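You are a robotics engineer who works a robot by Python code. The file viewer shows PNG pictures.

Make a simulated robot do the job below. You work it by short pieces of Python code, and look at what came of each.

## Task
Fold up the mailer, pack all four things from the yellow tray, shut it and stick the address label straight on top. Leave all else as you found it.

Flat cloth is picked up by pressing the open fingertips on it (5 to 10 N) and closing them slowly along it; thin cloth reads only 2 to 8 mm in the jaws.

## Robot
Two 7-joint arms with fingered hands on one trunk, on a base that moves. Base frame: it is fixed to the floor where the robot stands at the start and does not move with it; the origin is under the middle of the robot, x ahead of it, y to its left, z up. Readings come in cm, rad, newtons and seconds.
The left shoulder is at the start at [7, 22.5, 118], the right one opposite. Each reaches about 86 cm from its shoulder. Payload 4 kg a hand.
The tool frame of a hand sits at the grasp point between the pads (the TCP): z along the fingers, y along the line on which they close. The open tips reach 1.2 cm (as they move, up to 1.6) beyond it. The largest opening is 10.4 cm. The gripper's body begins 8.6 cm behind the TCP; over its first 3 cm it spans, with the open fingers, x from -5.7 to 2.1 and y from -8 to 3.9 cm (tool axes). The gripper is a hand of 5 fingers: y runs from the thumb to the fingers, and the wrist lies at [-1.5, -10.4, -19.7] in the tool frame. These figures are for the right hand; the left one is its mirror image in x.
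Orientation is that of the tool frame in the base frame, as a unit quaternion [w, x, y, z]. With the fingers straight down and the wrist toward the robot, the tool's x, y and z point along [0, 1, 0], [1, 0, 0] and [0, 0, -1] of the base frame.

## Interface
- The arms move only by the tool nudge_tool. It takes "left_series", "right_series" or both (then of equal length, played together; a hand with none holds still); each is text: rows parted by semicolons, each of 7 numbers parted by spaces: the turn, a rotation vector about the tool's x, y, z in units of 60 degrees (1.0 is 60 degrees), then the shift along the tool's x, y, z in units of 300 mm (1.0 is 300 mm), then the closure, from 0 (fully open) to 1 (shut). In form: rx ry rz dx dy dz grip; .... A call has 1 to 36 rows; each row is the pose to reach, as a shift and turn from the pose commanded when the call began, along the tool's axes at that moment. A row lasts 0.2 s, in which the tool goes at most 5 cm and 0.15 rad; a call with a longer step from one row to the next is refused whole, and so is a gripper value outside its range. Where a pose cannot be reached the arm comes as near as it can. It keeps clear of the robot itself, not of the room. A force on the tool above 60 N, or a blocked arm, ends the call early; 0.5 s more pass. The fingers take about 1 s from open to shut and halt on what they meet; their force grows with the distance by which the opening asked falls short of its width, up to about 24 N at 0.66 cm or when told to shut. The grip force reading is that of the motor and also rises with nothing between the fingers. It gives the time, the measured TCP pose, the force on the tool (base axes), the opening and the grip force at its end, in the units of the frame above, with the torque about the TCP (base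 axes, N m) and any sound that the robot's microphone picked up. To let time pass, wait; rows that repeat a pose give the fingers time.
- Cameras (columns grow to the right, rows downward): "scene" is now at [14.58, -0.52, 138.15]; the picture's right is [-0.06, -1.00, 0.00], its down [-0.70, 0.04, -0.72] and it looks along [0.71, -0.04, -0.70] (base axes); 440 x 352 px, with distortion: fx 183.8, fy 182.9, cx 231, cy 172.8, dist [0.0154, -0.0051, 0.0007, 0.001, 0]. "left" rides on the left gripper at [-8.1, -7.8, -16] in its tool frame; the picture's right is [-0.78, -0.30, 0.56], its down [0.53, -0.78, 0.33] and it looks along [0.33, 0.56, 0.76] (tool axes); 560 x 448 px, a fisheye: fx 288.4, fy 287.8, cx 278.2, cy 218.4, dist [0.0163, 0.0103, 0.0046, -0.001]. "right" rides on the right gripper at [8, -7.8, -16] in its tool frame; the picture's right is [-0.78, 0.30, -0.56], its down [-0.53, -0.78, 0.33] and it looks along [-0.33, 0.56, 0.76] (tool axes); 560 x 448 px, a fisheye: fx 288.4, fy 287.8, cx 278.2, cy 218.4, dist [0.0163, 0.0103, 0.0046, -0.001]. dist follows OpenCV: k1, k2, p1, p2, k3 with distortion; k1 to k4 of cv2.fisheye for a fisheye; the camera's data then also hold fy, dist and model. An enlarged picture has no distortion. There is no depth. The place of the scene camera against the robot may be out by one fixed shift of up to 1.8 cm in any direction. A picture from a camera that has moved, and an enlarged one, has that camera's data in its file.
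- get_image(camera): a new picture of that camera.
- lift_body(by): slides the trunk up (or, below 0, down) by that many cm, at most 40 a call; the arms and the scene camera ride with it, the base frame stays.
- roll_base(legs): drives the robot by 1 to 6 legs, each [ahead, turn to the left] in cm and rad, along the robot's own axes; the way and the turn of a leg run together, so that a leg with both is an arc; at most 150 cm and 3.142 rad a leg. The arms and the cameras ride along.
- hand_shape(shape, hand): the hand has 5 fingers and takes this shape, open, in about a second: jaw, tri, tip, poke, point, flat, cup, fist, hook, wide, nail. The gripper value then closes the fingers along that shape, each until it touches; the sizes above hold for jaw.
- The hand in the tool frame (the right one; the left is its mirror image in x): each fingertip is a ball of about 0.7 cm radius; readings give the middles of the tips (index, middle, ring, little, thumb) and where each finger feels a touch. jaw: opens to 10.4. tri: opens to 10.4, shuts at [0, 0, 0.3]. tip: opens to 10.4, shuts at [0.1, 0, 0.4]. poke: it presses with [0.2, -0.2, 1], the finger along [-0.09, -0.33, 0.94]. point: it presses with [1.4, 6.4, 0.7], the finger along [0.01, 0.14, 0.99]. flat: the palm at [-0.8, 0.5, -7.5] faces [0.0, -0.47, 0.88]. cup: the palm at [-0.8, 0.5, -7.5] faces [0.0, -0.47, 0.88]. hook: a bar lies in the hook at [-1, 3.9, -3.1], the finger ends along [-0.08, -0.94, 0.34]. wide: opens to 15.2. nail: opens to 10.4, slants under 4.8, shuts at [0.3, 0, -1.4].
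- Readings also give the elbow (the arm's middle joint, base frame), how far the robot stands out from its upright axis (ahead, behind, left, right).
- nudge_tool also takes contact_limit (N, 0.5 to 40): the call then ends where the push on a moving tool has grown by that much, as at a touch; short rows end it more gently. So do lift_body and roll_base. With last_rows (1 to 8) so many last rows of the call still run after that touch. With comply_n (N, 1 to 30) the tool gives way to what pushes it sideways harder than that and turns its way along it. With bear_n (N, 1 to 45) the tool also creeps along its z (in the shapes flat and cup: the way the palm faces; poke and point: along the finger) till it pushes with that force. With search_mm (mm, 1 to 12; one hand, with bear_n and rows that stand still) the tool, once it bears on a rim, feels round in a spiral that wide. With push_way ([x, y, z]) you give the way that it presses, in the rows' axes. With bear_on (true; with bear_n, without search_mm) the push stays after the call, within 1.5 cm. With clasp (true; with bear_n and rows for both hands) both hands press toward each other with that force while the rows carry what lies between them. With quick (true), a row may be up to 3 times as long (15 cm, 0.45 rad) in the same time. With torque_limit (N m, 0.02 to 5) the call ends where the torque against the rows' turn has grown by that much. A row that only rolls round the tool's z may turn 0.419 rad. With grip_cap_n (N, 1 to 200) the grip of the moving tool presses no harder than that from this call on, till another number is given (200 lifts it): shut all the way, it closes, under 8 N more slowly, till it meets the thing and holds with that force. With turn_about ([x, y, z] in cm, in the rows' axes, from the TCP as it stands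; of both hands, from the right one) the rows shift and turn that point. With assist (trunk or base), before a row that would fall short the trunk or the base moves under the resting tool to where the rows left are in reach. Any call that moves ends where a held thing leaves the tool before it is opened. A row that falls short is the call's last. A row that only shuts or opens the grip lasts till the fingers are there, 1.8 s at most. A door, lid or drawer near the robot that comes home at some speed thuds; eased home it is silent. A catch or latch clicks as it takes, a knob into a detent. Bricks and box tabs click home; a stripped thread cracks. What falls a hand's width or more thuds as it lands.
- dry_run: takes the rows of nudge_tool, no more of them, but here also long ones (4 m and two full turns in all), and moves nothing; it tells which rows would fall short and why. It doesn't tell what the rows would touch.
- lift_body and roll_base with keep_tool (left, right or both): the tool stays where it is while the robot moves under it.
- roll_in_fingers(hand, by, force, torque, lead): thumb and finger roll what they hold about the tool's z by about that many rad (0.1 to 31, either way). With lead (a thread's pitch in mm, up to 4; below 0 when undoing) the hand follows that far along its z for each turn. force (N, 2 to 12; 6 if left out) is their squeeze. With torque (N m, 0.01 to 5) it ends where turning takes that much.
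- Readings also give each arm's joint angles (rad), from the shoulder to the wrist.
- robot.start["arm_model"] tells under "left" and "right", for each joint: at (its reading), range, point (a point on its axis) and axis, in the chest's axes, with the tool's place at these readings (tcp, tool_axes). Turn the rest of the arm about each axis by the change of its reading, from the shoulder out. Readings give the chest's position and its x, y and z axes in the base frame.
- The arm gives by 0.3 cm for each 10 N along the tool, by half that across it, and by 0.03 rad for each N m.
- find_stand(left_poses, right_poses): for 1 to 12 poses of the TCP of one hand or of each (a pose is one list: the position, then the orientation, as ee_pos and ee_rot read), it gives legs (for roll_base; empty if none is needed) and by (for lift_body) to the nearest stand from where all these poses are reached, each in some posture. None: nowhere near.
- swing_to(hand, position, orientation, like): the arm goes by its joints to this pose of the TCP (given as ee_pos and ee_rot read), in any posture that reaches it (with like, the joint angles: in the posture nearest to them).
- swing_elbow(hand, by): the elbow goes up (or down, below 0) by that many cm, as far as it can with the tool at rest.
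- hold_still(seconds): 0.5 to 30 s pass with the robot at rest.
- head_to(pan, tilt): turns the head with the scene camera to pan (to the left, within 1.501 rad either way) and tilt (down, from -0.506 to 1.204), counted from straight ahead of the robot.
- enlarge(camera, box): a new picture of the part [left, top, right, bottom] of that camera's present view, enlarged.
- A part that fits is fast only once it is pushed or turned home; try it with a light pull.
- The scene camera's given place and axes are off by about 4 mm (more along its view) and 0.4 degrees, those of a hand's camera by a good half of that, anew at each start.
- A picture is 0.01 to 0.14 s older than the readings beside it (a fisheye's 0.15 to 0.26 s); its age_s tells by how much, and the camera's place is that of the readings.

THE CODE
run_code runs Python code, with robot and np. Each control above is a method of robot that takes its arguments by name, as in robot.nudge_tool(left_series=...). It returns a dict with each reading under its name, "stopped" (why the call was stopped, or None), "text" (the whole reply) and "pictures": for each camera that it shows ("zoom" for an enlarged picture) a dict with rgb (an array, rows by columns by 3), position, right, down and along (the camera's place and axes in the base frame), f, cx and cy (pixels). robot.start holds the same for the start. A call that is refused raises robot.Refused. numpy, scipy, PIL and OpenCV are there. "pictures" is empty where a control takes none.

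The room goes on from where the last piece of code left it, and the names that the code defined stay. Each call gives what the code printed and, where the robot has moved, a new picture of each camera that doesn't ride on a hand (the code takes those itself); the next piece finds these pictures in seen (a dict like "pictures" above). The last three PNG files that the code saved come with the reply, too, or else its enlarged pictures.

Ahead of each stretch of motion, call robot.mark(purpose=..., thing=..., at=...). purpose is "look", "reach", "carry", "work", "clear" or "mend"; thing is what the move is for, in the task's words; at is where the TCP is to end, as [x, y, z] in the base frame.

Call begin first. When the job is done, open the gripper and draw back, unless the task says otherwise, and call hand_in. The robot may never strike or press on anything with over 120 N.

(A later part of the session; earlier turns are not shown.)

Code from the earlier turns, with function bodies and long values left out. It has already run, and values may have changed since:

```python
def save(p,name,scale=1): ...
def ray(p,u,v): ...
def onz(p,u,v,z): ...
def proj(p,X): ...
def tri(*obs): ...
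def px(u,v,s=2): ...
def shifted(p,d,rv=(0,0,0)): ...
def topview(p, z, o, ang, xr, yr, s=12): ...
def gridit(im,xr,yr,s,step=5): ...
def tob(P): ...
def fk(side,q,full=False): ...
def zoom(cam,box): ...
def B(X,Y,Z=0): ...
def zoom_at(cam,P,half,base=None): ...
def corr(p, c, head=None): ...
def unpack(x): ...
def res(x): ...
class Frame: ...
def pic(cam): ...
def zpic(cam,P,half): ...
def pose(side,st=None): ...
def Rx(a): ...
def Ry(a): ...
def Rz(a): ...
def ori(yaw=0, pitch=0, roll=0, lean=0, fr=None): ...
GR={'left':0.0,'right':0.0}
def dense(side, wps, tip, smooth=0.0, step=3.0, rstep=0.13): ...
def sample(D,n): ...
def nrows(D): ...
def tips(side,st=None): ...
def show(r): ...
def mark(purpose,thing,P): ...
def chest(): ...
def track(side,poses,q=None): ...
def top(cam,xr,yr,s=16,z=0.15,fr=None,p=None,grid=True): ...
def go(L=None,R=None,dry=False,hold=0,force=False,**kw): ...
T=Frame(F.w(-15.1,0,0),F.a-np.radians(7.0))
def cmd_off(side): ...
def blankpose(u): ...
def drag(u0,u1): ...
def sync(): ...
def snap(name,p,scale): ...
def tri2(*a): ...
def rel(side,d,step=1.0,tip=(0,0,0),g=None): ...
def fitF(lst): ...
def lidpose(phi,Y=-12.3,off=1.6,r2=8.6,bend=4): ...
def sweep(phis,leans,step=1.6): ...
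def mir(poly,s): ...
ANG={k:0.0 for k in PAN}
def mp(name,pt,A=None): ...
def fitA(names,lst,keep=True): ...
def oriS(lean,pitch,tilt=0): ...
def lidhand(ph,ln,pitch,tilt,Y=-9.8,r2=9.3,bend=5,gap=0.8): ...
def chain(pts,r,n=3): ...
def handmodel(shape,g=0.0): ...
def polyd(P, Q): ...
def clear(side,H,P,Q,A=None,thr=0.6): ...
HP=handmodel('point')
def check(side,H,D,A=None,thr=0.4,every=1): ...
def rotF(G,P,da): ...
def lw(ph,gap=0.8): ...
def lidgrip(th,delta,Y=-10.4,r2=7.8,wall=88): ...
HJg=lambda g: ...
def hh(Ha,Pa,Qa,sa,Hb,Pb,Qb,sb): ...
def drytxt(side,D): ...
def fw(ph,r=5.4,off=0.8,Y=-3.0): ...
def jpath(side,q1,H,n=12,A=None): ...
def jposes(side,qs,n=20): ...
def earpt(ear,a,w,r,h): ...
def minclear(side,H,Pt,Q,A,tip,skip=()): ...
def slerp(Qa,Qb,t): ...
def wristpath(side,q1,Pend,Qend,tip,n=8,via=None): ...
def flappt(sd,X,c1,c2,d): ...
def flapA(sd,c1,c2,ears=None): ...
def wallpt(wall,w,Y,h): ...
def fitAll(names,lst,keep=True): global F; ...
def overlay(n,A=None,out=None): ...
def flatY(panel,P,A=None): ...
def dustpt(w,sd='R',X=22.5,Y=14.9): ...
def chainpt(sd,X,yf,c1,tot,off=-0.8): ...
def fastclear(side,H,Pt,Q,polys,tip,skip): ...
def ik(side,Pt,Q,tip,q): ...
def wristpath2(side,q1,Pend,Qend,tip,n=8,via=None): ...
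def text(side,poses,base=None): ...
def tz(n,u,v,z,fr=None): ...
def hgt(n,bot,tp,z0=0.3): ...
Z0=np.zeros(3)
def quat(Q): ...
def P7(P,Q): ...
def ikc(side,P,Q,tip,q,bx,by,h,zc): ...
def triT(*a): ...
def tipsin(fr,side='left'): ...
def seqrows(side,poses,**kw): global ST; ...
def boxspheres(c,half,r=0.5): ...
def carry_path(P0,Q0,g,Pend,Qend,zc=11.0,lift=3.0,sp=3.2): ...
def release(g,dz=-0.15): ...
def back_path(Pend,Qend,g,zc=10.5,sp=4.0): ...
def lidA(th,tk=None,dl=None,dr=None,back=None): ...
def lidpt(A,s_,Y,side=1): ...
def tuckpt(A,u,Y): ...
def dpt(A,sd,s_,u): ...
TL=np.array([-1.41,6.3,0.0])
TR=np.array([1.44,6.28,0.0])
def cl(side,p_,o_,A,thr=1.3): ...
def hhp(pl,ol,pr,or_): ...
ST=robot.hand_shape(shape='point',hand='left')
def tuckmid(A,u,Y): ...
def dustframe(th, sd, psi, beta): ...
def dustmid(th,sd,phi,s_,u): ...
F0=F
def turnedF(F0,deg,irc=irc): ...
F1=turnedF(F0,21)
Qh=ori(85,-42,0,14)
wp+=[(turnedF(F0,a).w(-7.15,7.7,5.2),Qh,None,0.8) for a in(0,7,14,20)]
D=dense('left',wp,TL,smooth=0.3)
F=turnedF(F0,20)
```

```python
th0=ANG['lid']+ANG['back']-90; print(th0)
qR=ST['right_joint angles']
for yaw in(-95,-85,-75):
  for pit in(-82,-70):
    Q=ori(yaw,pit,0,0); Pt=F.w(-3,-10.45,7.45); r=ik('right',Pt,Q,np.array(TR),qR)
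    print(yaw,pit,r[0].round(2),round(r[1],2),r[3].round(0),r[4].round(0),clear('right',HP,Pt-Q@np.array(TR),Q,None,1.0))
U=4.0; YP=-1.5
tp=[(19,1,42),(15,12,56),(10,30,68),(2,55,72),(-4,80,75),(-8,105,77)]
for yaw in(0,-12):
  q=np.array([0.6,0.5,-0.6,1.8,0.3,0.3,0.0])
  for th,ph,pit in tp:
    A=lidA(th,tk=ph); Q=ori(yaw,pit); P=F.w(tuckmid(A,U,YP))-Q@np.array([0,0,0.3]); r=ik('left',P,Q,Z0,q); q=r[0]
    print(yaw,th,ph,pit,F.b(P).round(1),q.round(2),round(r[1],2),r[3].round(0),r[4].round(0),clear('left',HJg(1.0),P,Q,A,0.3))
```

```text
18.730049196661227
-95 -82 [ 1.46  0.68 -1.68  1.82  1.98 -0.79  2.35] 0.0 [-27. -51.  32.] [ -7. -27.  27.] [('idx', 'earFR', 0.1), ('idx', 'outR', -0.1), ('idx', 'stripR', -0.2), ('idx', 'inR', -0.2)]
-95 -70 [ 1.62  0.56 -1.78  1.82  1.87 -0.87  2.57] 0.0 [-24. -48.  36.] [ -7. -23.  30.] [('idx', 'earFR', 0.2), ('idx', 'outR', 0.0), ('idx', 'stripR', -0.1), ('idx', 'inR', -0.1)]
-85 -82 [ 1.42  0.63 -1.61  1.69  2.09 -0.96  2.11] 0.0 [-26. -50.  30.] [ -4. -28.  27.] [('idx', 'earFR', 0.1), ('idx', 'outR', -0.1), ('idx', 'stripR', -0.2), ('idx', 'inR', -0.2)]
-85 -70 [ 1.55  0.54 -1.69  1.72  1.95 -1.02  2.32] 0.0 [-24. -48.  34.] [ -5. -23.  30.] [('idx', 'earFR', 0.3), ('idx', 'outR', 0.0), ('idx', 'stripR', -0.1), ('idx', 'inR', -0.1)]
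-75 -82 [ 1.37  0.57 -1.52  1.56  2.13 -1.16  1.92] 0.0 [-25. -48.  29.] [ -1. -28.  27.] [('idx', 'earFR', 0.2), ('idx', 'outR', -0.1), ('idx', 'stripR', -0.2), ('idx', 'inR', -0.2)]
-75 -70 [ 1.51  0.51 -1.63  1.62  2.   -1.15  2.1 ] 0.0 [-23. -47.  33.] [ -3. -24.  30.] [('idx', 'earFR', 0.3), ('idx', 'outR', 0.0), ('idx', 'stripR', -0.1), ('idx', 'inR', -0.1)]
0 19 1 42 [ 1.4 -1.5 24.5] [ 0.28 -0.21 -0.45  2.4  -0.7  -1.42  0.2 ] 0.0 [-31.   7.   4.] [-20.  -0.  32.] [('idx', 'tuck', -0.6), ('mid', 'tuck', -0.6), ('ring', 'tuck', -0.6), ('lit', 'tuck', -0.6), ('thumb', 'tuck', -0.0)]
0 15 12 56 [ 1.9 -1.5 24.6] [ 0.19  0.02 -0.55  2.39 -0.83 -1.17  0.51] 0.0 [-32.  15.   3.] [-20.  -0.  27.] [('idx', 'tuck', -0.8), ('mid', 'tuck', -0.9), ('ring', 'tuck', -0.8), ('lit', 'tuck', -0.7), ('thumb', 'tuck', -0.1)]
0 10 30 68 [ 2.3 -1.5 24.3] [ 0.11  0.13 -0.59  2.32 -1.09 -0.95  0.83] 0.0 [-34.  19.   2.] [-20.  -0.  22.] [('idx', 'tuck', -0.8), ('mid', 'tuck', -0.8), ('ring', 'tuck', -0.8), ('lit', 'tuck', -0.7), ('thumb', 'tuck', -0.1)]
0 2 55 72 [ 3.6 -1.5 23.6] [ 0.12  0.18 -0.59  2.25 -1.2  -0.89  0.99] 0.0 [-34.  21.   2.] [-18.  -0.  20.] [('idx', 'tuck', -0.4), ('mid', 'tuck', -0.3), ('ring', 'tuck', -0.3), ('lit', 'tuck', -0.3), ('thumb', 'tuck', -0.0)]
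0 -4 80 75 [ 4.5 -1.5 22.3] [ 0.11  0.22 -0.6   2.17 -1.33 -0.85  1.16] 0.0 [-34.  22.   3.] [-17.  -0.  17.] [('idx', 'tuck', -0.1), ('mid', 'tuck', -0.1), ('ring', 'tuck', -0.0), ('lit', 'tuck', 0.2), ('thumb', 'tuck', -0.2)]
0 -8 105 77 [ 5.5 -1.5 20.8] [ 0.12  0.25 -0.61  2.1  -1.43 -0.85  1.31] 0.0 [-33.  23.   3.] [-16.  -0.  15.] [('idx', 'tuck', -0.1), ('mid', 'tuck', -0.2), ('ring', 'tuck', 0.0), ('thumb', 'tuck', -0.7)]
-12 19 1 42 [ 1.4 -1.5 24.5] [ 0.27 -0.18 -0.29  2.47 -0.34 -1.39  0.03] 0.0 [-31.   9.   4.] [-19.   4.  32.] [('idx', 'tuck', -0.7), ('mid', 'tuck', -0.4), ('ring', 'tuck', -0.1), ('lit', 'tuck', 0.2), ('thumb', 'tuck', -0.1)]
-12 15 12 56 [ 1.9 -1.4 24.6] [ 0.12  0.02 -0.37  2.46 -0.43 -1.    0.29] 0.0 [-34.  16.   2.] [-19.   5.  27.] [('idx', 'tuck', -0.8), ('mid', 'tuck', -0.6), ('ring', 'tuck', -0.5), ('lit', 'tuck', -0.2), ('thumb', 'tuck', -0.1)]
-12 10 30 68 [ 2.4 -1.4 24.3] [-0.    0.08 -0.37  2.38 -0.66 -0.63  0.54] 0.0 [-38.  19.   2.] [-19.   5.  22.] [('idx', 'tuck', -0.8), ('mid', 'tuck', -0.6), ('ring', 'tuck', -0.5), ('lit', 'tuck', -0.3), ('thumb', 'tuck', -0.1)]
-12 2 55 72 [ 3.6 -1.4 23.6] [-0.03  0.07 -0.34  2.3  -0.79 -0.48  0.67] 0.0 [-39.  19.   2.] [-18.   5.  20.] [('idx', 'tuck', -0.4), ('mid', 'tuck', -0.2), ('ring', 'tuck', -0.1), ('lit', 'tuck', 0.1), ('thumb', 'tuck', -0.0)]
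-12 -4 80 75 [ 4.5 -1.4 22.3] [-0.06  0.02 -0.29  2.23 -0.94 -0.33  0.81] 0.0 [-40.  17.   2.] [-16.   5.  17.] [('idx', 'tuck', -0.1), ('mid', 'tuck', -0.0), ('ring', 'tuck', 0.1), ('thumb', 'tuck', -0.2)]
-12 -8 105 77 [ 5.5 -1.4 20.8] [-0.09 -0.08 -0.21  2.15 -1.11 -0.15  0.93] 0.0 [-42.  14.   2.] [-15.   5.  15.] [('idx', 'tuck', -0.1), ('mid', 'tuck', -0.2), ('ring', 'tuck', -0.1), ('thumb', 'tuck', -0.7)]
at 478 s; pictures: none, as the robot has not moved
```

```python
def dustpose(th,sd,phi,psi,beta,s_,u):
    Q=dustframe(th,sd,psi,beta); return F.w(dustmid(th,sd,phi,s_,u))-Q@np.array([0,0,0.3]),Q
HJ1=HJg(1.0)
bnow=(*T.b(chest()[0])[:2],-19.4,chest()[0][2]); bb=T.b(F.w(-59,-1,0)); bnew=(bb[0],bb[1],-8,chest()[0][2]); print(bnow,bnew)
for beta in(45,55):
  print('beta',beta)
  qs={(b,s):np.array([0.6,0.7,-0.8,1.6,0.3,0.0,0.0]) for b in(0,1) for s in'LR'}
  for th,phi,psi in[(15,0,5),(15,35,35),(15,65,58),(15,90,66),(32,92,66),(46,92,66)]:
    A=lidA(th,tk=50,dl=phi,dr=phi); PL,QL=dustpose(th,'L',phi,psi,beta,10.4,3.4); PR,QR=dustpose(th,'R',phi,psi,beta,10.4,3.4)
    print(th,phi,psi,F.b(PR).round(1),'wr',F.b(PR+QR@[-1.5,-10.4,-19.7]).round(0),hh(HJ1,PL,QL,'left',HJ1,PR,QR,'right'),[c for c in clear('right',HJ1,PR,QR,A,0.6) if c[1]!='dustR' or c[2]<-0.3])
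    for b,bp in enumerate((bnow,bnew)):
        o=[]
        for sd,side,P,Q in(('L','left',PL,QL),('R','right',PR,QR)):
            r=ikc(side,P,Q,Z0,qs[b,sd],*bp); qs[b,sd]=r[0]; o+=[r[0],r[1],r[2]]
        print('     ',*o)
```

```text
(np.float64(-32.42987250121348), np.float64(-2.531659298585031), -19.4, np.float64(119.69)) (np.float64(-39.59258192590448), np.float64(0.9909546168145968), -8, np.float64(119.69))
beta 45
15 0 5 [  4.9 -14.1  17.1] wr [-10. -28.  27.] (25.5, 'idx', 'idx') []
      [-0.08  0.92  0.2   2.18  1.03 -0.81  0.88] 0.0 [-9. 41. 15.] [ 0.67  0.45 -0.65  1.91  0.75 -0.92  0.95] 0.0 [-19. -45.  12.]
      [ 0.68  0.76 -0.57  1.78  0.98 -0.75  0.88] 0.0 [-10.  42.  17.] [ 0.69  0.68 -0.57  1.78  0.91 -0.79  0.9 ] 0.0 [-21. -45.  15.]
15 35 35 [  3.  -13.4  16.6] wr [-17. -20.  25.] (23.5, 'cam', 'cam') []
      [-0.09  0.39  0.16  2.46  0.19 -1.16  1.27] 0.0 [-15.  29.   4.] [ 0.38  0.15 -0.6   2.13 -0.08 -1.19  1.4 ] 0.0 [-22. -34.   5.]
      [ 0.4   0.41 -0.36  2.06  0.1  -1.1   1.45] 0.0 [-14.  33.   7.] [ 0.41  0.35 -0.39  2.05  0.05 -1.12  1.44] 0.0 [-23. -35.   7.]
15 65 58 [  1.8 -12.   16.3] wr [-19. -11.  24.] (12.2, 'wrist', 'wrist') []
      [-0.05  0.03 -0.09  2.49 -0.49 -1.31  1.46] 0.0 [-18.  17.   2.] [ 0.28 -0.08 -0.74  2.09 -0.65 -1.38  1.69] 0.0 [-22. -26.   4.]
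      [ 0.36  0.14 -0.45  2.08 -0.46 -1.35  1.73] 0.0 [-16.  24.   5.] [ 0.37  0.09 -0.49  2.05 -0.51 -1.36  1.73] 0.0 [-23. -26.   5.]
15 90 66 [  1.5 -10.5  16.2] wr [-19.  -7.  24.] (4.3, 'wrist', 'wrist') [('thumb', 'dustR', -0.6)]
      [-0.03 -0.09 -0.2   2.45 -0.76 -1.34  1.55] 0.0 [-19.  13.   2.] [ 0.27 -0.18 -0.8   2.02 -0.84 -1.46  1.81] 0.0 [-22. -22.   4.]
      [ 0.37  0.04 -0.51  2.03 -0.65 -1.44  1.82] 0.0 [-16.  21.   4.] [ 0.38 -0.01 -0.55  1.99 -0.7  -1.45  1.83] 0.0 [-22. -23.   5.]
32 92 66 [ -1.  -10.4  14. ] wr [-23.  -7.  15.] (4.0, 'wrist', 'wrist') [('idx', 'dustR', -0.4), ('thumb', 'dustR', -0.7)]
      [-0.33  0.03 -0.28  2.38 -1.12 -0.92  2.12] 0.0 [-27.  20.   3.] [ 0.16  0.02 -0.95  1.99 -1.13 -1.24  2.24] 0.0 [-27. -27.   2.]
      [ 0.18  0.17 -0.63  2.01 -0.98 -1.17  2.24] 0.0 [-21.  25.   3.] [ 0.21  0.13 -0.68  1.97 -1.01 -1.2   2.25] 0.0 [-28. -26.   3.]
46 92 66 [ -2.4 -10.4  11.7] wr [-24.  -7.   8.] (4.0, 'wrist', 'wrist') [('idx', 'dustR', -0.4), ('thumb', 'dustR', -0.7)]
      [-0.38  0.21 -0.37  2.19 -1.59 -0.95  2.77] 0.0 [-26.  26.   4.] [ 0.17  0.13 -1.07  1.85 -1.44 -1.21  2.69] 0.0 [-28. -31.   2.]
      [ 0.14  0.26 -0.74  1.87 -1.35 -1.11  2.72] 0.0 [-23.  29.   3.] [ 0.18  0.23 -0.8   1.83 -1.36 -1.15  2.72] 0.0 [-30. -29.   3.]
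beta 55
15 0 5 [  4.9 -14.   17.2] wr [-10. -26.  29.] (25.4, 'idx', 'idx') []
      [ 0.03  0.94  0.12  2.24  0.85 -0.99  0.97] 0.0 [-7. 41. 16.] [ 0.71  0.38 -0.66  1.94  0.6  -1.13  0.95] 0.0 [-17. -44.  12.]
      [ 0.72  0.7  -0.56  1.82  0.8  -0.96  0.92] 0.0 [-8. 40. 16.] [ 0.73  0.63 -0.56  1.82  0.74 -1.    0.93] 0.0 [-19. -43.  15.]
15 35 35 [  3.  -13.4  16.6] wr [-16. -18.  27.] (18.3, 'cam', 'cam') []
      [ 0.05  0.57 -0.    2.47  0.13 -1.41  1.4 ] 0.0 [-9. 32.  7.] [ 0.52  0.16 -0.7   2.11 -0.09 -1.43  1.41] 0.0 [-18. -36.   7.]
      [ 0.54  0.47 -0.49  2.05  0.1  -1.31  1.48] 0.0 [-11.  34.  10.] [ 0.56  0.4  -0.52  2.03  0.05 -1.34  1.47] 0.0 [-20. -36.   9.]
15 65 58 [  1.8 -12.   16.3] wr [-18. -10.  27.] (9.4, 'cam', 'cam') []
      [ 0.15  0.31 -0.27  2.48 -0.44 -1.72  1.59] 0.0 [-9. 23.  4.] [ 0.48 -0.04 -0.83  2.05 -0.54 -1.67  1.69] 0.0 [-17. -29.   6.]
      [ 0.54  0.24 -0.59  2.04 -0.34 -1.62  1.75] 0.0 [-11.  27.   8.] [ 0.55  0.18 -0.62  2.01 -0.39 -1.63  1.75] 0.0 [-18. -30.   8.]
15 90 66 [  1.5 -10.5  16.2] wr [-18.  -6.  27.] (2.2, 'wrist', 'wrist') [('idx', 'dustR', -0.4), ('thumb', 'dustR', -0.5)]
      [ 0.2   0.21 -0.38  2.43 -0.64 -1.82  1.65] 0.0 [-8. 19.  3.] [ 0.48 -0.13 -0.87  1.98 -0.68 -1.76  1.79] 0.0 [-16. -26.   6.]
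      [ 0.56  0.14 -0.64  1.98 -0.48 -1.73  1.84] 0.0 [-10.  23.   8.] [ 0.57  0.08 -0.67  1.94 -0.53 -1.73  1.84] 0.0 [-17. -26.   8.]
32 92 66 [ -1.  -10.4  14. ] wr [-22.  -6.  19.] (2.0, 'wrist', 'wrist') [('idx', 'dustR', -0.4), ('thumb', 'dustR', -0.5)]
      [-0.07  0.37 -0.53  2.42 -0.95 -1.5   2.09] 0.0 [-15.  27.   3.] [ 0.35  0.04 -1.06  2.01 -0.93 -1.55  2.13] 0.0 [-22. -30.   4.]
      [ 0.38  0.27 -0.79  2.04 -0.77 -1.49  2.16] 0.0 [-15.  28.   5.] [ 0.4   0.21 -0.82  2.   -0.81 -1.51  2.16] 0.0 [-23. -30.   5.]
46 92 66 [ -2.4 -10.4  11.7] wr [-24.  -6.  11.] (2.0, 'wrist', 'wrist') [('idx', 'dustR', -0.4), ('thumb', 'dustR', -0.5)]
      [-0.18  0.47 -0.64  2.28 -1.28 -1.38  2.52] 0.0 [-17.  31.   5.] [ 0.31  0.15 -1.19  1.91 -1.19 -1.45  2.48] 0.0 [-24. -33.   4.]
      [ 0.3   0.35 -0.91  1.94 -1.08 -1.38  2.53] 0.0 [-18.  30.   5.] [ 0.32  0.29 -0.94  1.9  -1.1  -1.4   2.52] 0.0 [-26. -32.   5.]
at 478 s; pictures: none, as the robot has not moved
```

```python
p,R_=pose('left'); t0=F.b(p+R_@np.array(TL)); print(t0)
D=dense('left',[(F.w(t0[0]+0.6,t0[1],t0[2]+0.5),None,None,1.0),(F.w(t0[0]+0.3,t0[1]+0.3,8.5),None,None,2.0),(F.w(t0[0]-2,t0[1]-1,13),None,None,3.0)],TL,smooth=0.3)
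check('left',HP,D,thr=0.3)
mark('clear','mailer',D[0][-1]-R_@np.array(TL))
go(L=D)
mark('reach','tuck flap of the mailer',F.w(-6,-1.5,29))
ST=robot.roll_base(legs=[[-8,0.2]]); show(ST); print(T.b(chest()[0]),F.b(chest()[0]))
```

```text
[-6.97  7.19  5.06]
t 480.1 stopped: None
  left tcp [-13.07   3.23  16.65] idx [-9.04  6.51 13.08] thumb [-9.86  6.27 17.12] F [0.22 0.18 0.3 ] w 9.6 gf 0.0 q [1.487, 1.08, -1.34, 2.508, 1.463, -1.545, 2.772] elb [-17.48  41.52  33.46]
  right tcp [ -8.7  -16.93  25.05] idx [ -7.14 -18.01  19.01] thumb [ -7.32 -20.31  22.36] F [-0.2   0.02  0.1 ] w 0.0 gf 0.1 q [1.768, 0.983, -1.686, 2.053, 2.149, -0.906, 2.389] elb [-35.15 -56.89  38.08]
  * left joints allow a turn about the tool's z of : [0.0, -0.349]
t 481.9 stopped: None
  left tcp [-23.13  11.46  16.77] idx [-19.84  15.49  13.2 ] thumb [-20.59  15.08  17.24] F [ 0.58 -1.26 -0.1 ] w 9.6 gf 0.1 q [1.485, 1.082, -1.34, 2.506, 1.464, -1.545, 2.768] elb [-35.09  47.8   33.31]
  right tcp [-14.9   -7.44  24.97] idx [-13.18  -8.19  18.92] thumb [-12.87 -10.47  22.27] F [0.01 0.1  0.3 ] w 0.0 gf 0.0 q [1.768, 0.984, -1.684, 2.054, 2.149, -0.908, 2.389] elb [-32.82 -51.87  38.03]
[-40.17  -0.74  34.38] [-59.34  -2.79  34.38]
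at 482 s; pictures: scene
```

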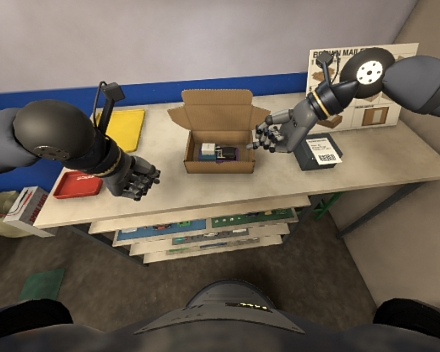

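```python
snap('c3',zpic('scene',F.w(2,0,12),56),2); overlay('c3',None,'c3o')
```

```text
at 482 s; pictures: c3.png, c3o.png
```

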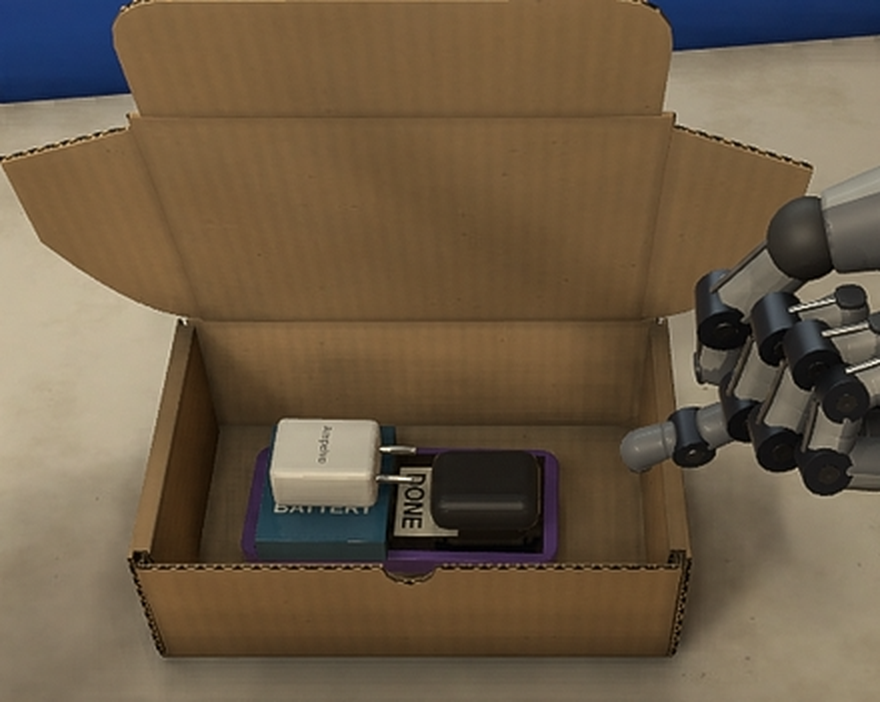

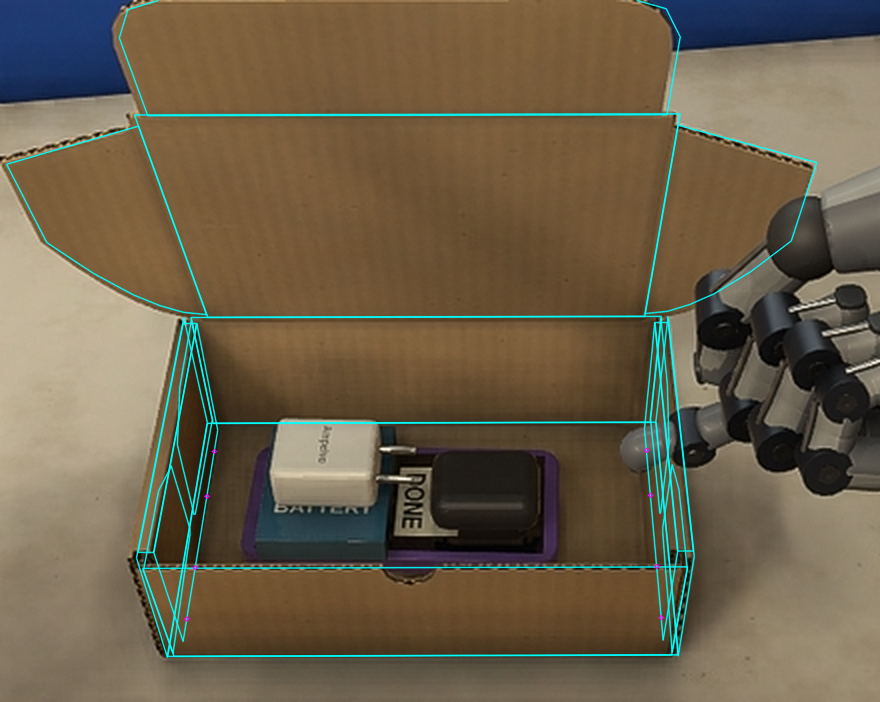

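```python
fitAll(['lid','tuck','front'],[('c3',129,114,'lid',(28.75,10.45)),('c3',675,113,'lid',(28.75,-10.45)),('c3',1,161,'dustL',(14.25+11.55,10.45+5.85)),('c3',42,243,'dustL',(14.25+6.15,10.45+5.85)),('c3',812,167,'dustR',(14.25+11.55,-10.45-5.85)),('c3',673,655,'floor',(-7.5,-11.25)),('c3',165,656,'floor',(-7.5,11.25)),('c3',683,568,'front',(-14.25,-11.25)),('c3',137,569,'front',(-14.25,11.25)),('c3',113,36,'tuck',(33,9.95)),('c3',673,36,'tuck',(33,-9.95))])
snap('c4',zpic('scene',F.w(5,11,14),26),2); overlay('c4',None,'c4o')
snap('c5',zpic('scene',F.w(5,-11,14),26),2)
```

```text
shift [-0.07  0.19 -0.16] T [18.95 -5.81  0.  ] -7.95 {'lid': 20.3, 'tuck': 1.2, 'front': 85.7} res [ 0.  0. -0.  1.  1.  3.  0. -1.  0. -4. -6.  1.  4.  1. -1.  0. -0. -0.  1.  0.  2. -0.]
at 482 s; pictures: c4.png, c4o.png, c5.png
```

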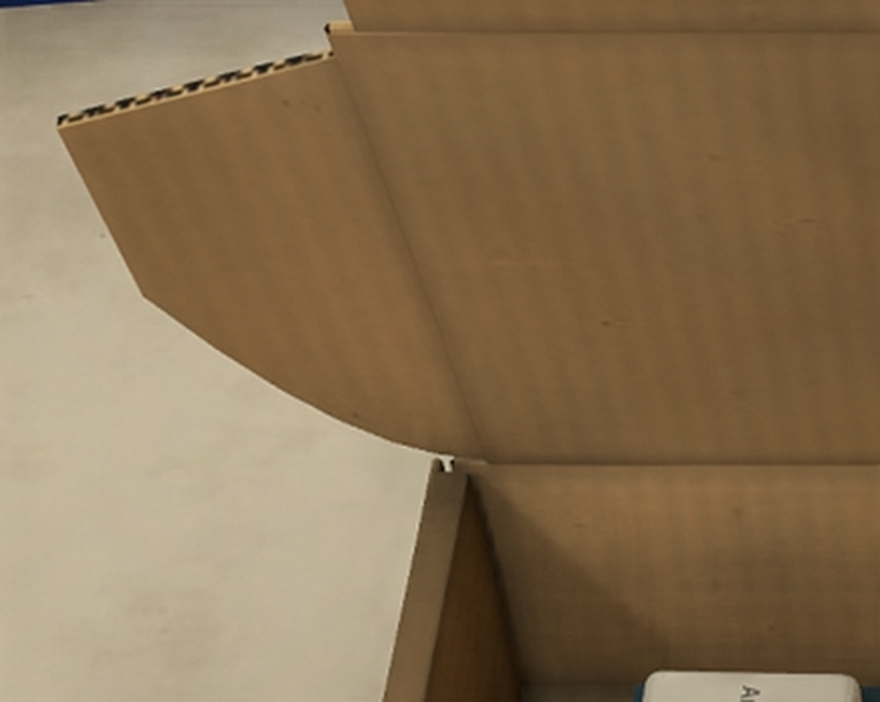

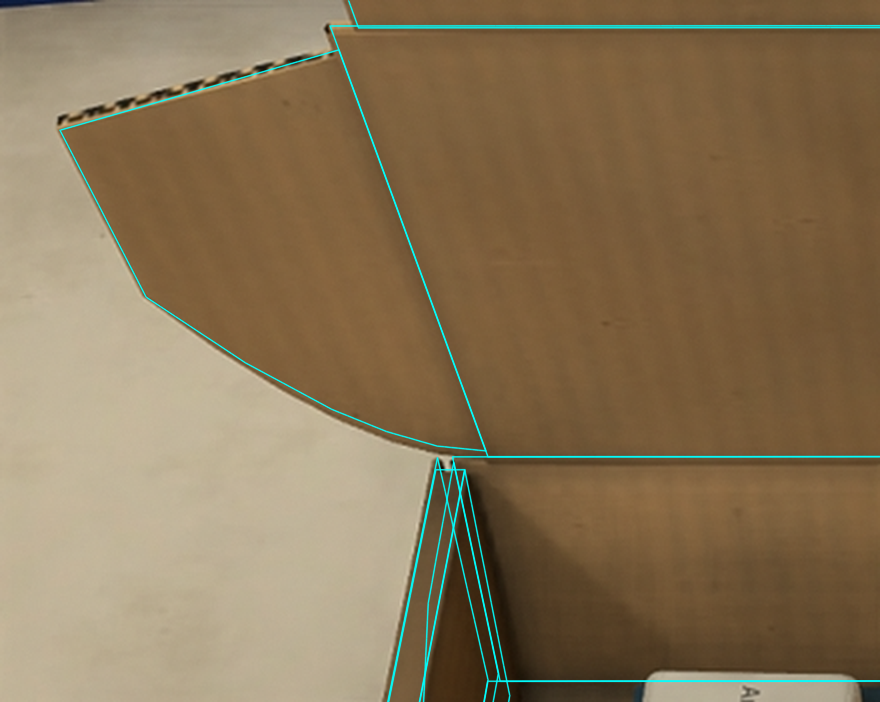

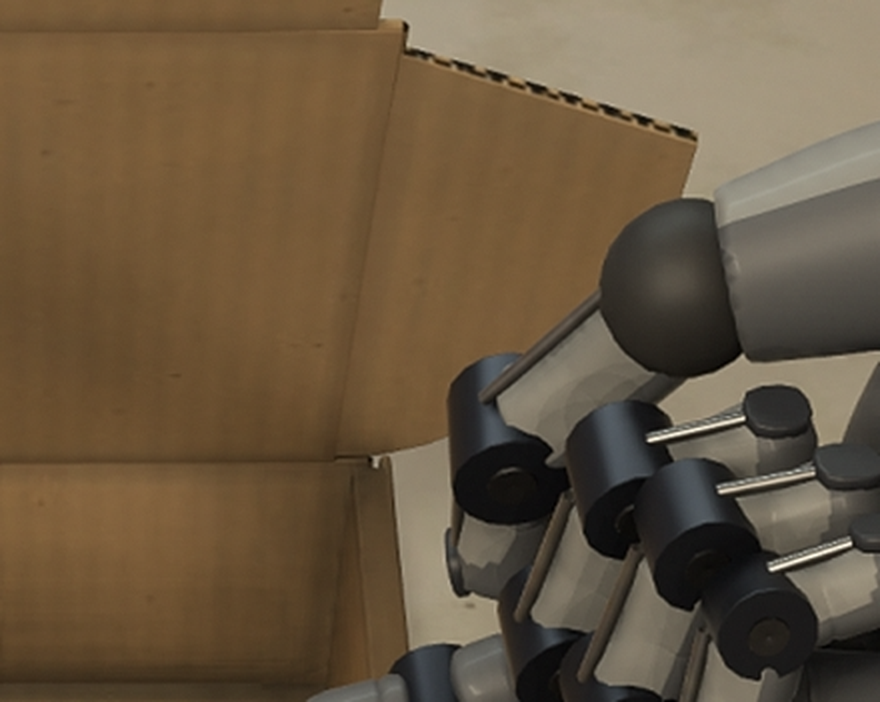

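```python
U=4.1; YP=-1.0
A0=dict(ANG); th0=ANG['lid']+ANG['back']-90
Qp=ori(0,38); Ppin=F.w(tuckmid(A0,U,YP))-Qp@np.array([0,0,0.3]); Ppre=F.w(tuckmid(A0,U+5.5,YP))+F.R@np.array([-1.0,0,0])
print(F.b(Ppin),F.b(Ppre))
for q0 in([1.2,1.0,-1.3,2.0,0,-0.8,0.5],[0.9,0.8,-1.0,2.0,0,-0.8,0.5]):
    r=ik('left',Ppre,Qp,Z0,q0); print(r[0].round(2),r[1],r[3].round(0))
r=ik('left',Ppre,Qp,Z0,[1.2,1.0,-1.3,2.0,0,-0.8,0.5])
wpL=wristpath2('left',r[0],Ppre,Qp,Z0,n=8,via=F.R@np.array([-3,0,4]))
for P,Q,q in wpL: print(F.b(P).round(0),q.round(2))
QRh=ori(-88,-78,0,0); PRh=F.w(-3,-10.45,7.45)
print(ik('right',PRh,QRh,np.array(TR),ST['right_joint angles'])[0].round(2))
q=r[0]
for th,ph,pit in [(19,1,38),(15,12,54),(10,30,66),(2,55,71),(-4,80,75),(-8,105,77)]:
    A=lidA(th,tk=ph); Q=ori(0,pit); P=F.w(tuckmid(A,U,YP))-Q@np.array([0,0,0.3]); rr=ik('left',P,Q,Z0,q); q=rr[0]
    print(th,ph,pit,F.b(P).round(1),q.round(2),round(rr[1],2),rr[3].round(0),rr[4].round(0),hh(HJ1,P,Q,'left',HP,PRh-QRh@np.array(TR),QRh,'right'))
```

```text
[ 1.53 -1.   24.67] [-1.15 -1.   29.61]
[ 1.19  0.3  -1.04  2.06  0.05 -1.74  1.07] 2.4128392985300675e-14 [-22.  28.  23.]
[ 1.02  0.18 -0.85  2.06 -0.11 -1.73  0.84] 1.3586517280808823e-14 [-24.  24.  18.]
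[-21.  10.  20.] [ 1.54  1.03 -1.3   2.57  1.29 -1.57  2.56]
[-20.   8.  23.] [ 1.55  0.97 -1.26  2.6   1.11 -1.59  2.34]
[-18.   7.  25.] [ 1.53  0.9  -1.23  2.59  0.93 -1.62  2.13]
[-15.   5.  27.] [ 1.48  0.82 -1.19  2.55  0.76 -1.64  1.92]
[-12.   4.  28.] [ 1.4   0.72 -1.15  2.48  0.58 -1.67  1.71]
[-9.  2. 29.] [ 1.32  0.6  -1.11  2.38  0.4  -1.69  1.49]
[-5.  1. 30.] [ 1.25  0.46 -1.07  2.24  0.23 -1.72  1.28]
[-1. -1. 30.] [ 1.19  0.3  -1.04  2.06  0.05 -1.74  1.07]
[ 1.48  0.79 -1.64  1.61  2.09 -0.98  2.14]
19 1 38 [ 1.4 -1.  24.6] [ 1.11  0.33 -1.09  1.99 -0.03 -1.6   1.12] 0.0 [-24.  28.  21.] [-19.   0.  34.] (13.1, 'cam', 'wrist')
15 12 54 [ 1.9 -1.  24.7] [ 1.02  0.37 -1.2   2.01 -0.41 -1.46  1.24] 0.0 [-25.  30.  18.] [-20.   0.  28.] (11.5, 'cam', 'wrist')
10 30 66 [ 2.3 -1.  24.4] [ 0.93  0.38 -1.24  1.95 -0.72 -1.35  1.36] 0.0 [-27.  30.  16.] [-20.   0.  23.] (10.0, 'cam', 'lit')
2 55 71 [ 3.5 -1.  23.6] [ 0.87  0.37 -1.23  1.87 -0.88 -1.26  1.44] 0.0 [-28.  30.  15.] [-19.   0.  20.] (7.6, 'cam', 'lit')
-4 80 75 [ 4.4 -1.  22.4] [ 0.82  0.35 -1.21  1.79 -1.03 -1.2   1.53] 0.0 [-29.  29.  13.] [-17.   0.  17.] (5.3, 'cam', 'lit')
-8 105 77 [ 5.4 -1.  20.8] [ 0.78  0.33 -1.2   1.71 -1.13 -1.16  1.61] 0.0 [-29.  28.  12.] [-16.   0.  15.] (3.7, 'cam', 'lit')
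at 482 s; pictures: none, as the robot has not moved
```

```python
YP=0.0
Ppin=F.w(tuckmid(A0,U,YP))-Qp@np.array([0,0,0.3]); Ppre=F.w(tuckmid(A0,U+4.5,YP))+F.R@np.array([-0.7,0,0])
mark('reach','tuck flap of the mailer',Ppin)
ST=robot.hand_shape(shape='jaw',hand='left'); GR['left']=0.07; show(ST)
r=ik('left',Ppre,Qp,Z0,[1.2,1.0,-1.3,2.0,0,-0.8,0.5])
wpL=wristpath2('left',r[0],Ppre,Qp,Z0,n=8,via=F.R@np.array([0,1,4]))
print([round(q[3],2) for P,Q,q in wpL])
DL=dense('left',[(P,Q,0.07+0.48*(i+1)/8,4.0) for i,(P,Q,q) in enumerate(wpL)],Z0,smooth=0.3)
PRh=F.w(-2.2,-10.45,7.45)
DR=dense('right',[(PRh+F.R@np.array([-2,0,4.5]),QRh,None,3.0),(PRh+[0,0,1.0],QRh,None,2.0)],TR,smooth=0.3)
check('left',HJg,DL,thr=1.0); print('R'); check('right',HP,DR,thr=1.0)
ps=go(L=DL,R=DR,dry=True)
print(min(hh(HJg(a[2]),a[0],a[1],'left',HP,b[0],b[1],'right') for a,b in zip(ps['left'],ps['right'])))
```

```text
t 482.8 stopped: None
  left tcp [-23.13  11.28  16.68] idx [-20.74  15.07  12.84] thumb [-24.74   7.16  19.93] F [-0.18  0.22 -0.2 ] w 9.49 gf 0.0 q [1.485, 1.082, -1.34, 2.506, 1.464, -1.545, 2.768] elb [-35.15  47.51  33.31]
  right tcp [-14.81  -7.56  25.06] idx [-13.08  -8.31  19.02] thumb [-12.77 -10.6   22.37] F [0.36 0.57 0.5 ] w 0.0 gf 0.0 q [1.768, 0.983, -1.684, 2.054, 2.149, -0.908, 2.389] elb [-32.63 -52.13  38.05]
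[np.float64(2.53), np.float64(2.53), np.float64(2.5), np.float64(2.46), np.float64(2.39), np.float64(2.31), np.float64(2.2), np.float64(2.06)]
R
 row 6 [('idx', 'outR', 0.8), ('idx', 'stripR', 0.8), ('idx', 'inR', 0.8)]
16 rows: left hand would fall short: row 3, 4, 5, 6 (row 3: joint 4 at its end (1 is at the shoulder); short by 1.3 cm and 0.122 rad; another posture of the arm reaches the last pose; with assist the robot looks for a place from which the rows are in reach)
  end left q [ 1.75  0.46 -1.64  2.06  0.41 -1.57  1.64] elb [-22.39  32.47  39.65] wr [-20.88   1.49  37.79] maxerr 0.6620218411160366
  end right q [ 1.4   0.78 -1.48  1.58  2.01 -1.07  2.18] elb [-27.57 -47.22  30.23] wr [ -4.59 -26.36  28.91] maxerr 3.842847400787252e-14
(14.7, 'thumb', 'thumb')
at 484 s; pictures: scene
```

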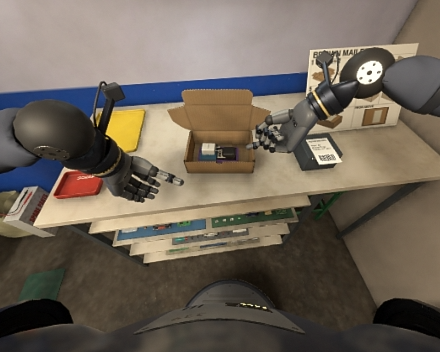

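```python
wpL=wristpath2('left',r[0],Ppre,Qp,Z0,n=8,via=F.R@np.array([4.5,1,2.5]))
print([round(float(q[3]),2) for P,Q,q in wpL])
DL=dense('left',[(P,Q,0.07+0.48*(i+1)/8,4.0) for i,(P,Q,q) in enumerate(wpL)],Z0,smooth=0.3)
check('left',HJg,DL,thr=1.5)
ps=go(L=DL,R=DR,dry=True)
```

```text
[2.46, 2.4, 2.34, 2.28, 2.22, 2.18, 2.13, 2.06]
 row 10 [('mid', 'tuck', 1.3), ('ring', 'tuck', 1.4)]
 row 11 [('mid', 'tuck', 1.4), ('ring', 'tuck', 1.4)]
15 rows: every row is in reach
  end left q [ 1.76  0.46 -1.66  2.06  0.41 -1.56  1.65] elb [-22.44  32.44  39.99] wr [-20.88   1.49  37.79] maxerr 3.531556443205205e-14
  end right q [ 1.4   0.78 -1.49  1.58  2.02 -1.07  2.18] elb [-27.55 -47.22  30.37] wr [ -4.59 -26.36  28.91] maxerr 4.13647108466187e-14
at 487 s; pictures: scene
```

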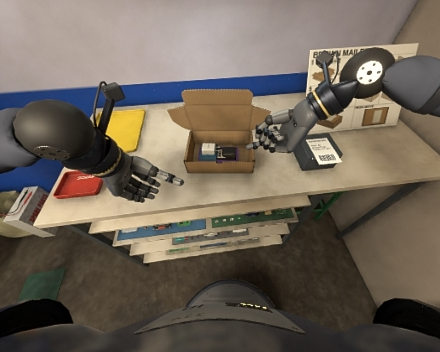

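```python
go(L=DL,R=DR)
snap('d1',zpic('right',F.w(-2.2,-11.2,7),110),2); overlay('d1',None,'d1o')
snap('d2',pic('left'),1.5); overlay('d2',None,'d2o')
```

```text
t 492.0 stopped: None
  left tcp [-0.68  0.16 28.52] idx [ 1.76 -0.38 30.03] thumb [-2.57  0.08 26.75] F [ 0.24  0.38 -0.3 ] w 4.49 gf 0.1 q [1.773, 0.463, -1.679, 2.068, 0.415, -1.564, 1.67] elb [-22.69  32.44  40.53]
  right tcp [-3.55 -9.3  14.54] idx [ -2.11 -10.51   8.49] thumb [ -1.74 -12.58  11.97] F [ 0.01  0.1  -0.1 ] w 0.0 gf 0.0 q [1.553, 0.773, -1.717, 1.576, 2.168, -0.96, 2.1] elb [-27.24 -47.14  33.67]
  * left joints allow a turn about the tool's z of : [1.222, -1.396]
  * right joints allow a turn about the tool's z of : [1.571, -6.283]
at 492 s; pictures: scene, d1o.png, d2.png, d2o.png
```

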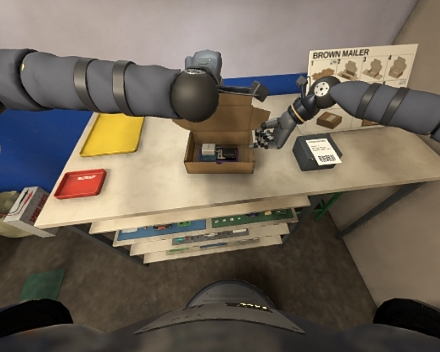

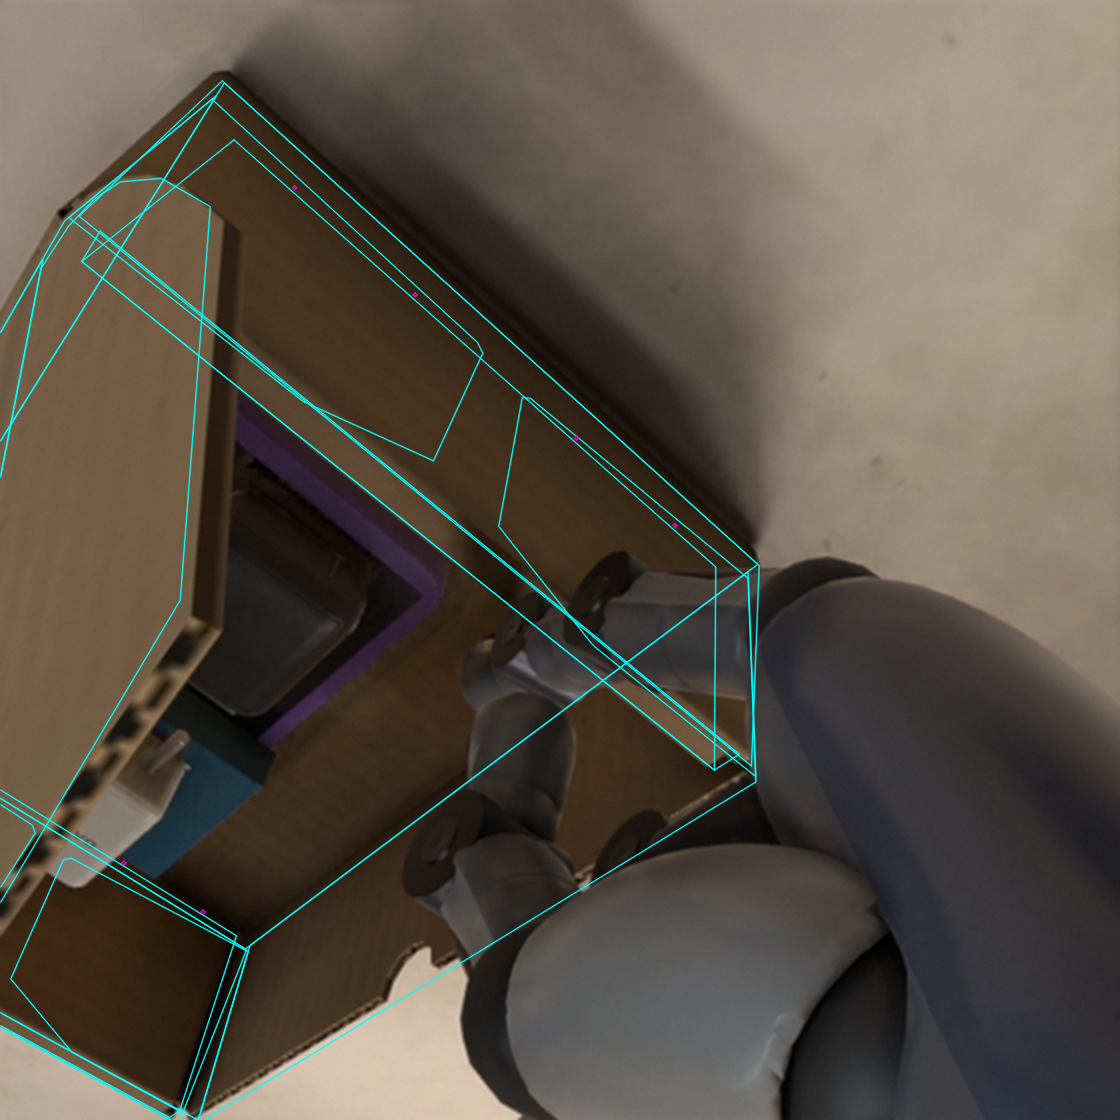

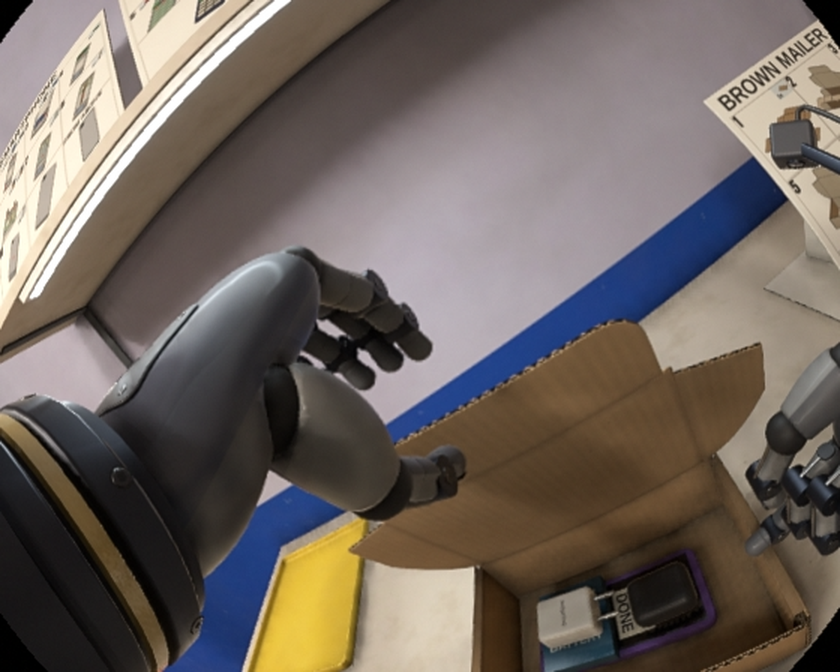

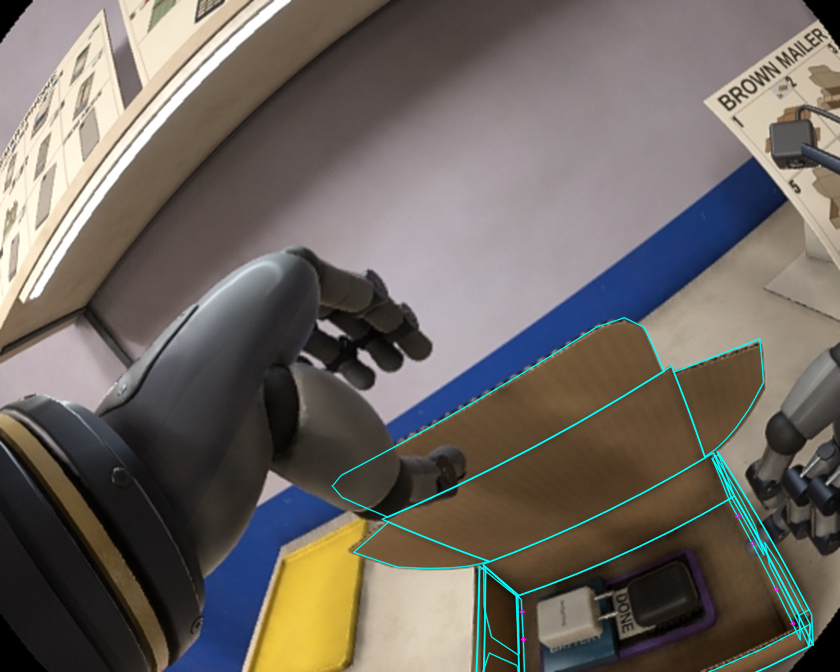

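```python
mark('work','hold the mailer down',pose('right')[0]+[0,0,-1.4])
go(R=rel('right',[0,0,-1.9],0.4),contact_limit=13)
```

```text
t 493.7 stopped: None
  left tcp [-0.61  0.16 28.64] idx [ 1.99 -0.43 30.17] thumb [-2.86  0.22 26.47] F [-0.02 -0.2   0.  ] w 4.63 gf 0.1 q [1.773, 0.463, -1.677, 2.066, 0.417, -1.562, 1.67] elb [-22.69  32.44  40.53]
  right tcp [-3.79 -9.29 13.13] idx [ -2.45 -10.17   7.7 ] thumb [ -1.96 -12.56  10.57] F [-0.3   0.03  8.2 ] w 9.63 gf 0.0 q [1.524, 0.773, -1.723, 1.578, 2.15, -0.932, 2.087] elb [-26.89 -47.19  33.11]
  * right_touch : [[1.28, 6.28, -0.31], None, None, None, None]
  * right joints allow a turn about the tool's z of : [1.571, -6.283]
at 494 s; pictures: scene
```

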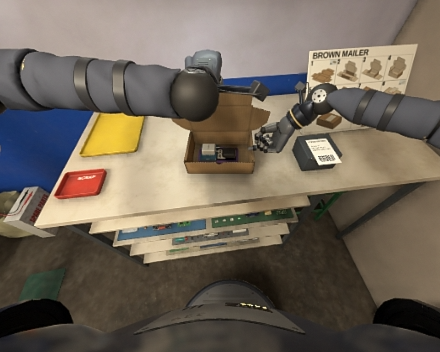

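```python
go(R=rel('right',[0,0,-0.5],0.4),contact_limit=8)
mark('reach','tuck flap of the mailer',Ppin)
D=dense('left',[(Ppin,Qp,0.72,1.6)],Z0)
check('left',HJg,D,thr=0.3)
go(L=D,contact_limit=6)
snap('d2',zpic('left',Ppin,110),1); overlay('d2',None,'d2o')
```

```text
t 494.6 stopped: None
  left tcp [-0.81  0.14 28.62] idx [ 1.79 -0.45 30.15] thumb [-3.07  0.2  26.45] F [-0.02 -0.2  -0.1 ] w 4.63 gf 0.0 q [1.773, 0.463, -1.677, 2.066, 0.417, -1.562, 1.672] elb [-22.69  32.44  40.53]
  right tcp [-3.89 -9.33 12.99] idx [ -2.53 -10.17   7.67] thumb [ -2.07 -12.61  10.44] F [-1.74 -1.34 16.3 ] w 9.63 gf 0.1 q [1.518, 0.773, -1.721, 1.574, 2.143, -0.929, 2.084] elb [-27.16 -47.19  33.05]
  * right_touch : [[1.2, 6.09, -0.33], None, None, None, None]
  * right joints allow a turn about the tool's z of : [1.571, -6.283]
t 497.7 stopped: None
  left tcp [ 1.91 -0.13 24.62] idx [ 3.8  -0.66 25.57] thumb [ 0.31 -0.12 23.01] F [-0.61 -0.04 -1.3 ] w 2.91 gf 0.1 q [1.712, 0.443, -1.74, 1.977, 0.325, -1.475, 1.702] elb [-21.88  31.76  38.1 ]
  right tcp [-3.9  -8.89 13.22] idx [ -2.43 -10.05   7.73] thumb [ -2.04 -12.15  10.66] F [-1.05  4.62 17.9 ] w 9.63 gf 0.1 q [1.525, 0.771, -1.716, 1.578, 2.15, -0.929, 2.086] elb [-27.26 -47.22  32.44]
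  * right_touch : [[1.25, 6.47, -0.84], None, None, None, None]
  * left joints allow a turn about the tool's z of : [1.396, -1.571]
at 498 s; pictures: scene, d2.png, d2o.png
```

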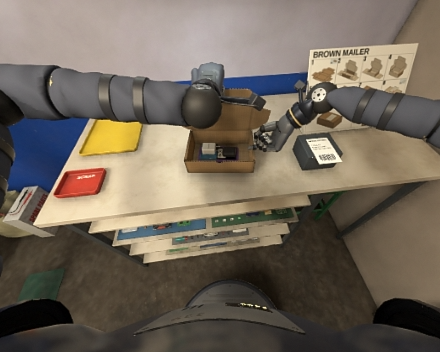

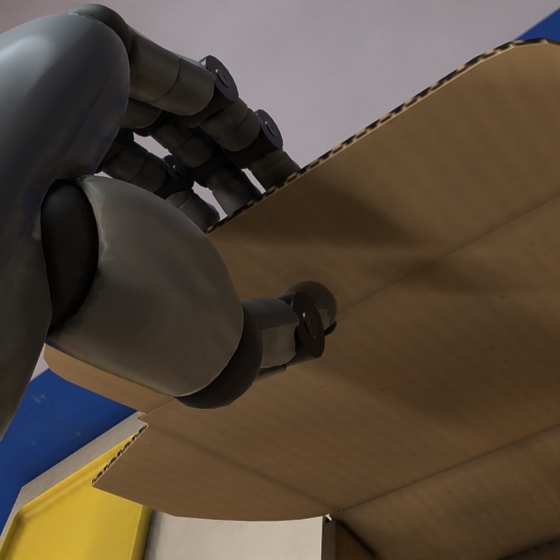

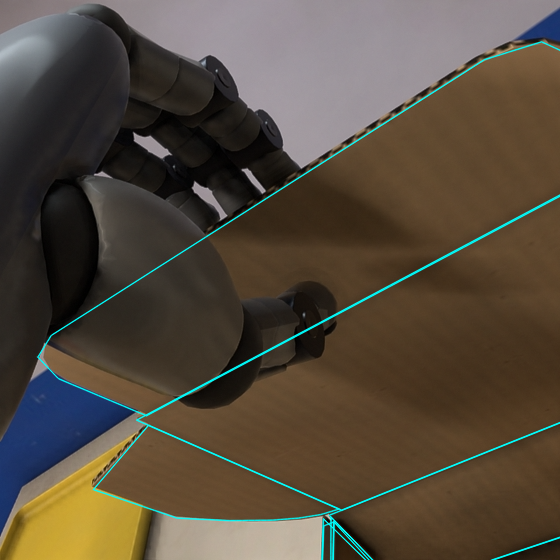

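```python
mark('work','fold the tuck flap',F.w(5.4,0,20.8))
go(L=dense('left',[(pose('left')[0]+F.R@np.array([-0.3,0,0]),None,1.0,1.0)],Z0),hold=2,grip_cap_n=20)
print(tipsin(F,'left')); print(np.array(ST['left_fingertips']))
snap('d2',zpic('left',Ppin,110),1); overlay('d2',None,'d2o')
snap('d3',pic('right'),1.5); overlay('d3',None,'d3o')
```

```text
t 499.7 stopped: None
  left tcp [ 1.56 -0.19 24.52] idx [ 2.01 -0.82 24.56] thumb [ 1.02 -0.24 23.75] F [-1.39  0.14  0.7 ] w 0.18 gf 19.6 q [1.712, 0.445, -1.74, 1.991, 0.326, -1.484, 1.7] elb [-21.85  31.74  38.32]
  right tcp [-3.74 -8.77 13.22] idx [-2.18 -9.81  7.07] thumb [ -1.87 -12.01  10.64] F [-0.32  5.96 16.3 ] w 0.0 gf 0.2 q [1.524, 0.77, -1.714, 1.578, 2.152, -0.929, 2.082] elb [-27.26 -47.22  32.44]
  * left_mean force : [-0.06, -0.28, 0.15]
  * left_touch : [[-0.58, -0.03, 0.15], [1.09, 0.06, 0.08], [2.83, -0.05, -0.05], [4.2, 0.4, -1.27], [0.04, -0.42, 0.39]]
  * right_mean force : [-1.39, 4.75, 18.2]
  * right_touch : [[1.31, 6.51, -0.91], None, None, None, None]
  * left joints allow a turn about the tool's z of : [1.396, -1.571]
[[ 2.01 -0.82 24.56]
 [ 2.09  0.88 24.67]
 [ 2.06  2.65 24.73]
 [ 1.42  4.15 26.04]
 [ 1.02 -0.24 23.75]]
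[[-0.62  0.39  0.25]
 [ 1.08  0.5   0.2 ]
 [ 2.85  0.5   0.13]
 [ 4.35  0.79 -1.3 ]
 [-0.05 -0.9   0.28]]
at 500 s; pictures: scene, d2o.png, d3.png, d3o.png
```

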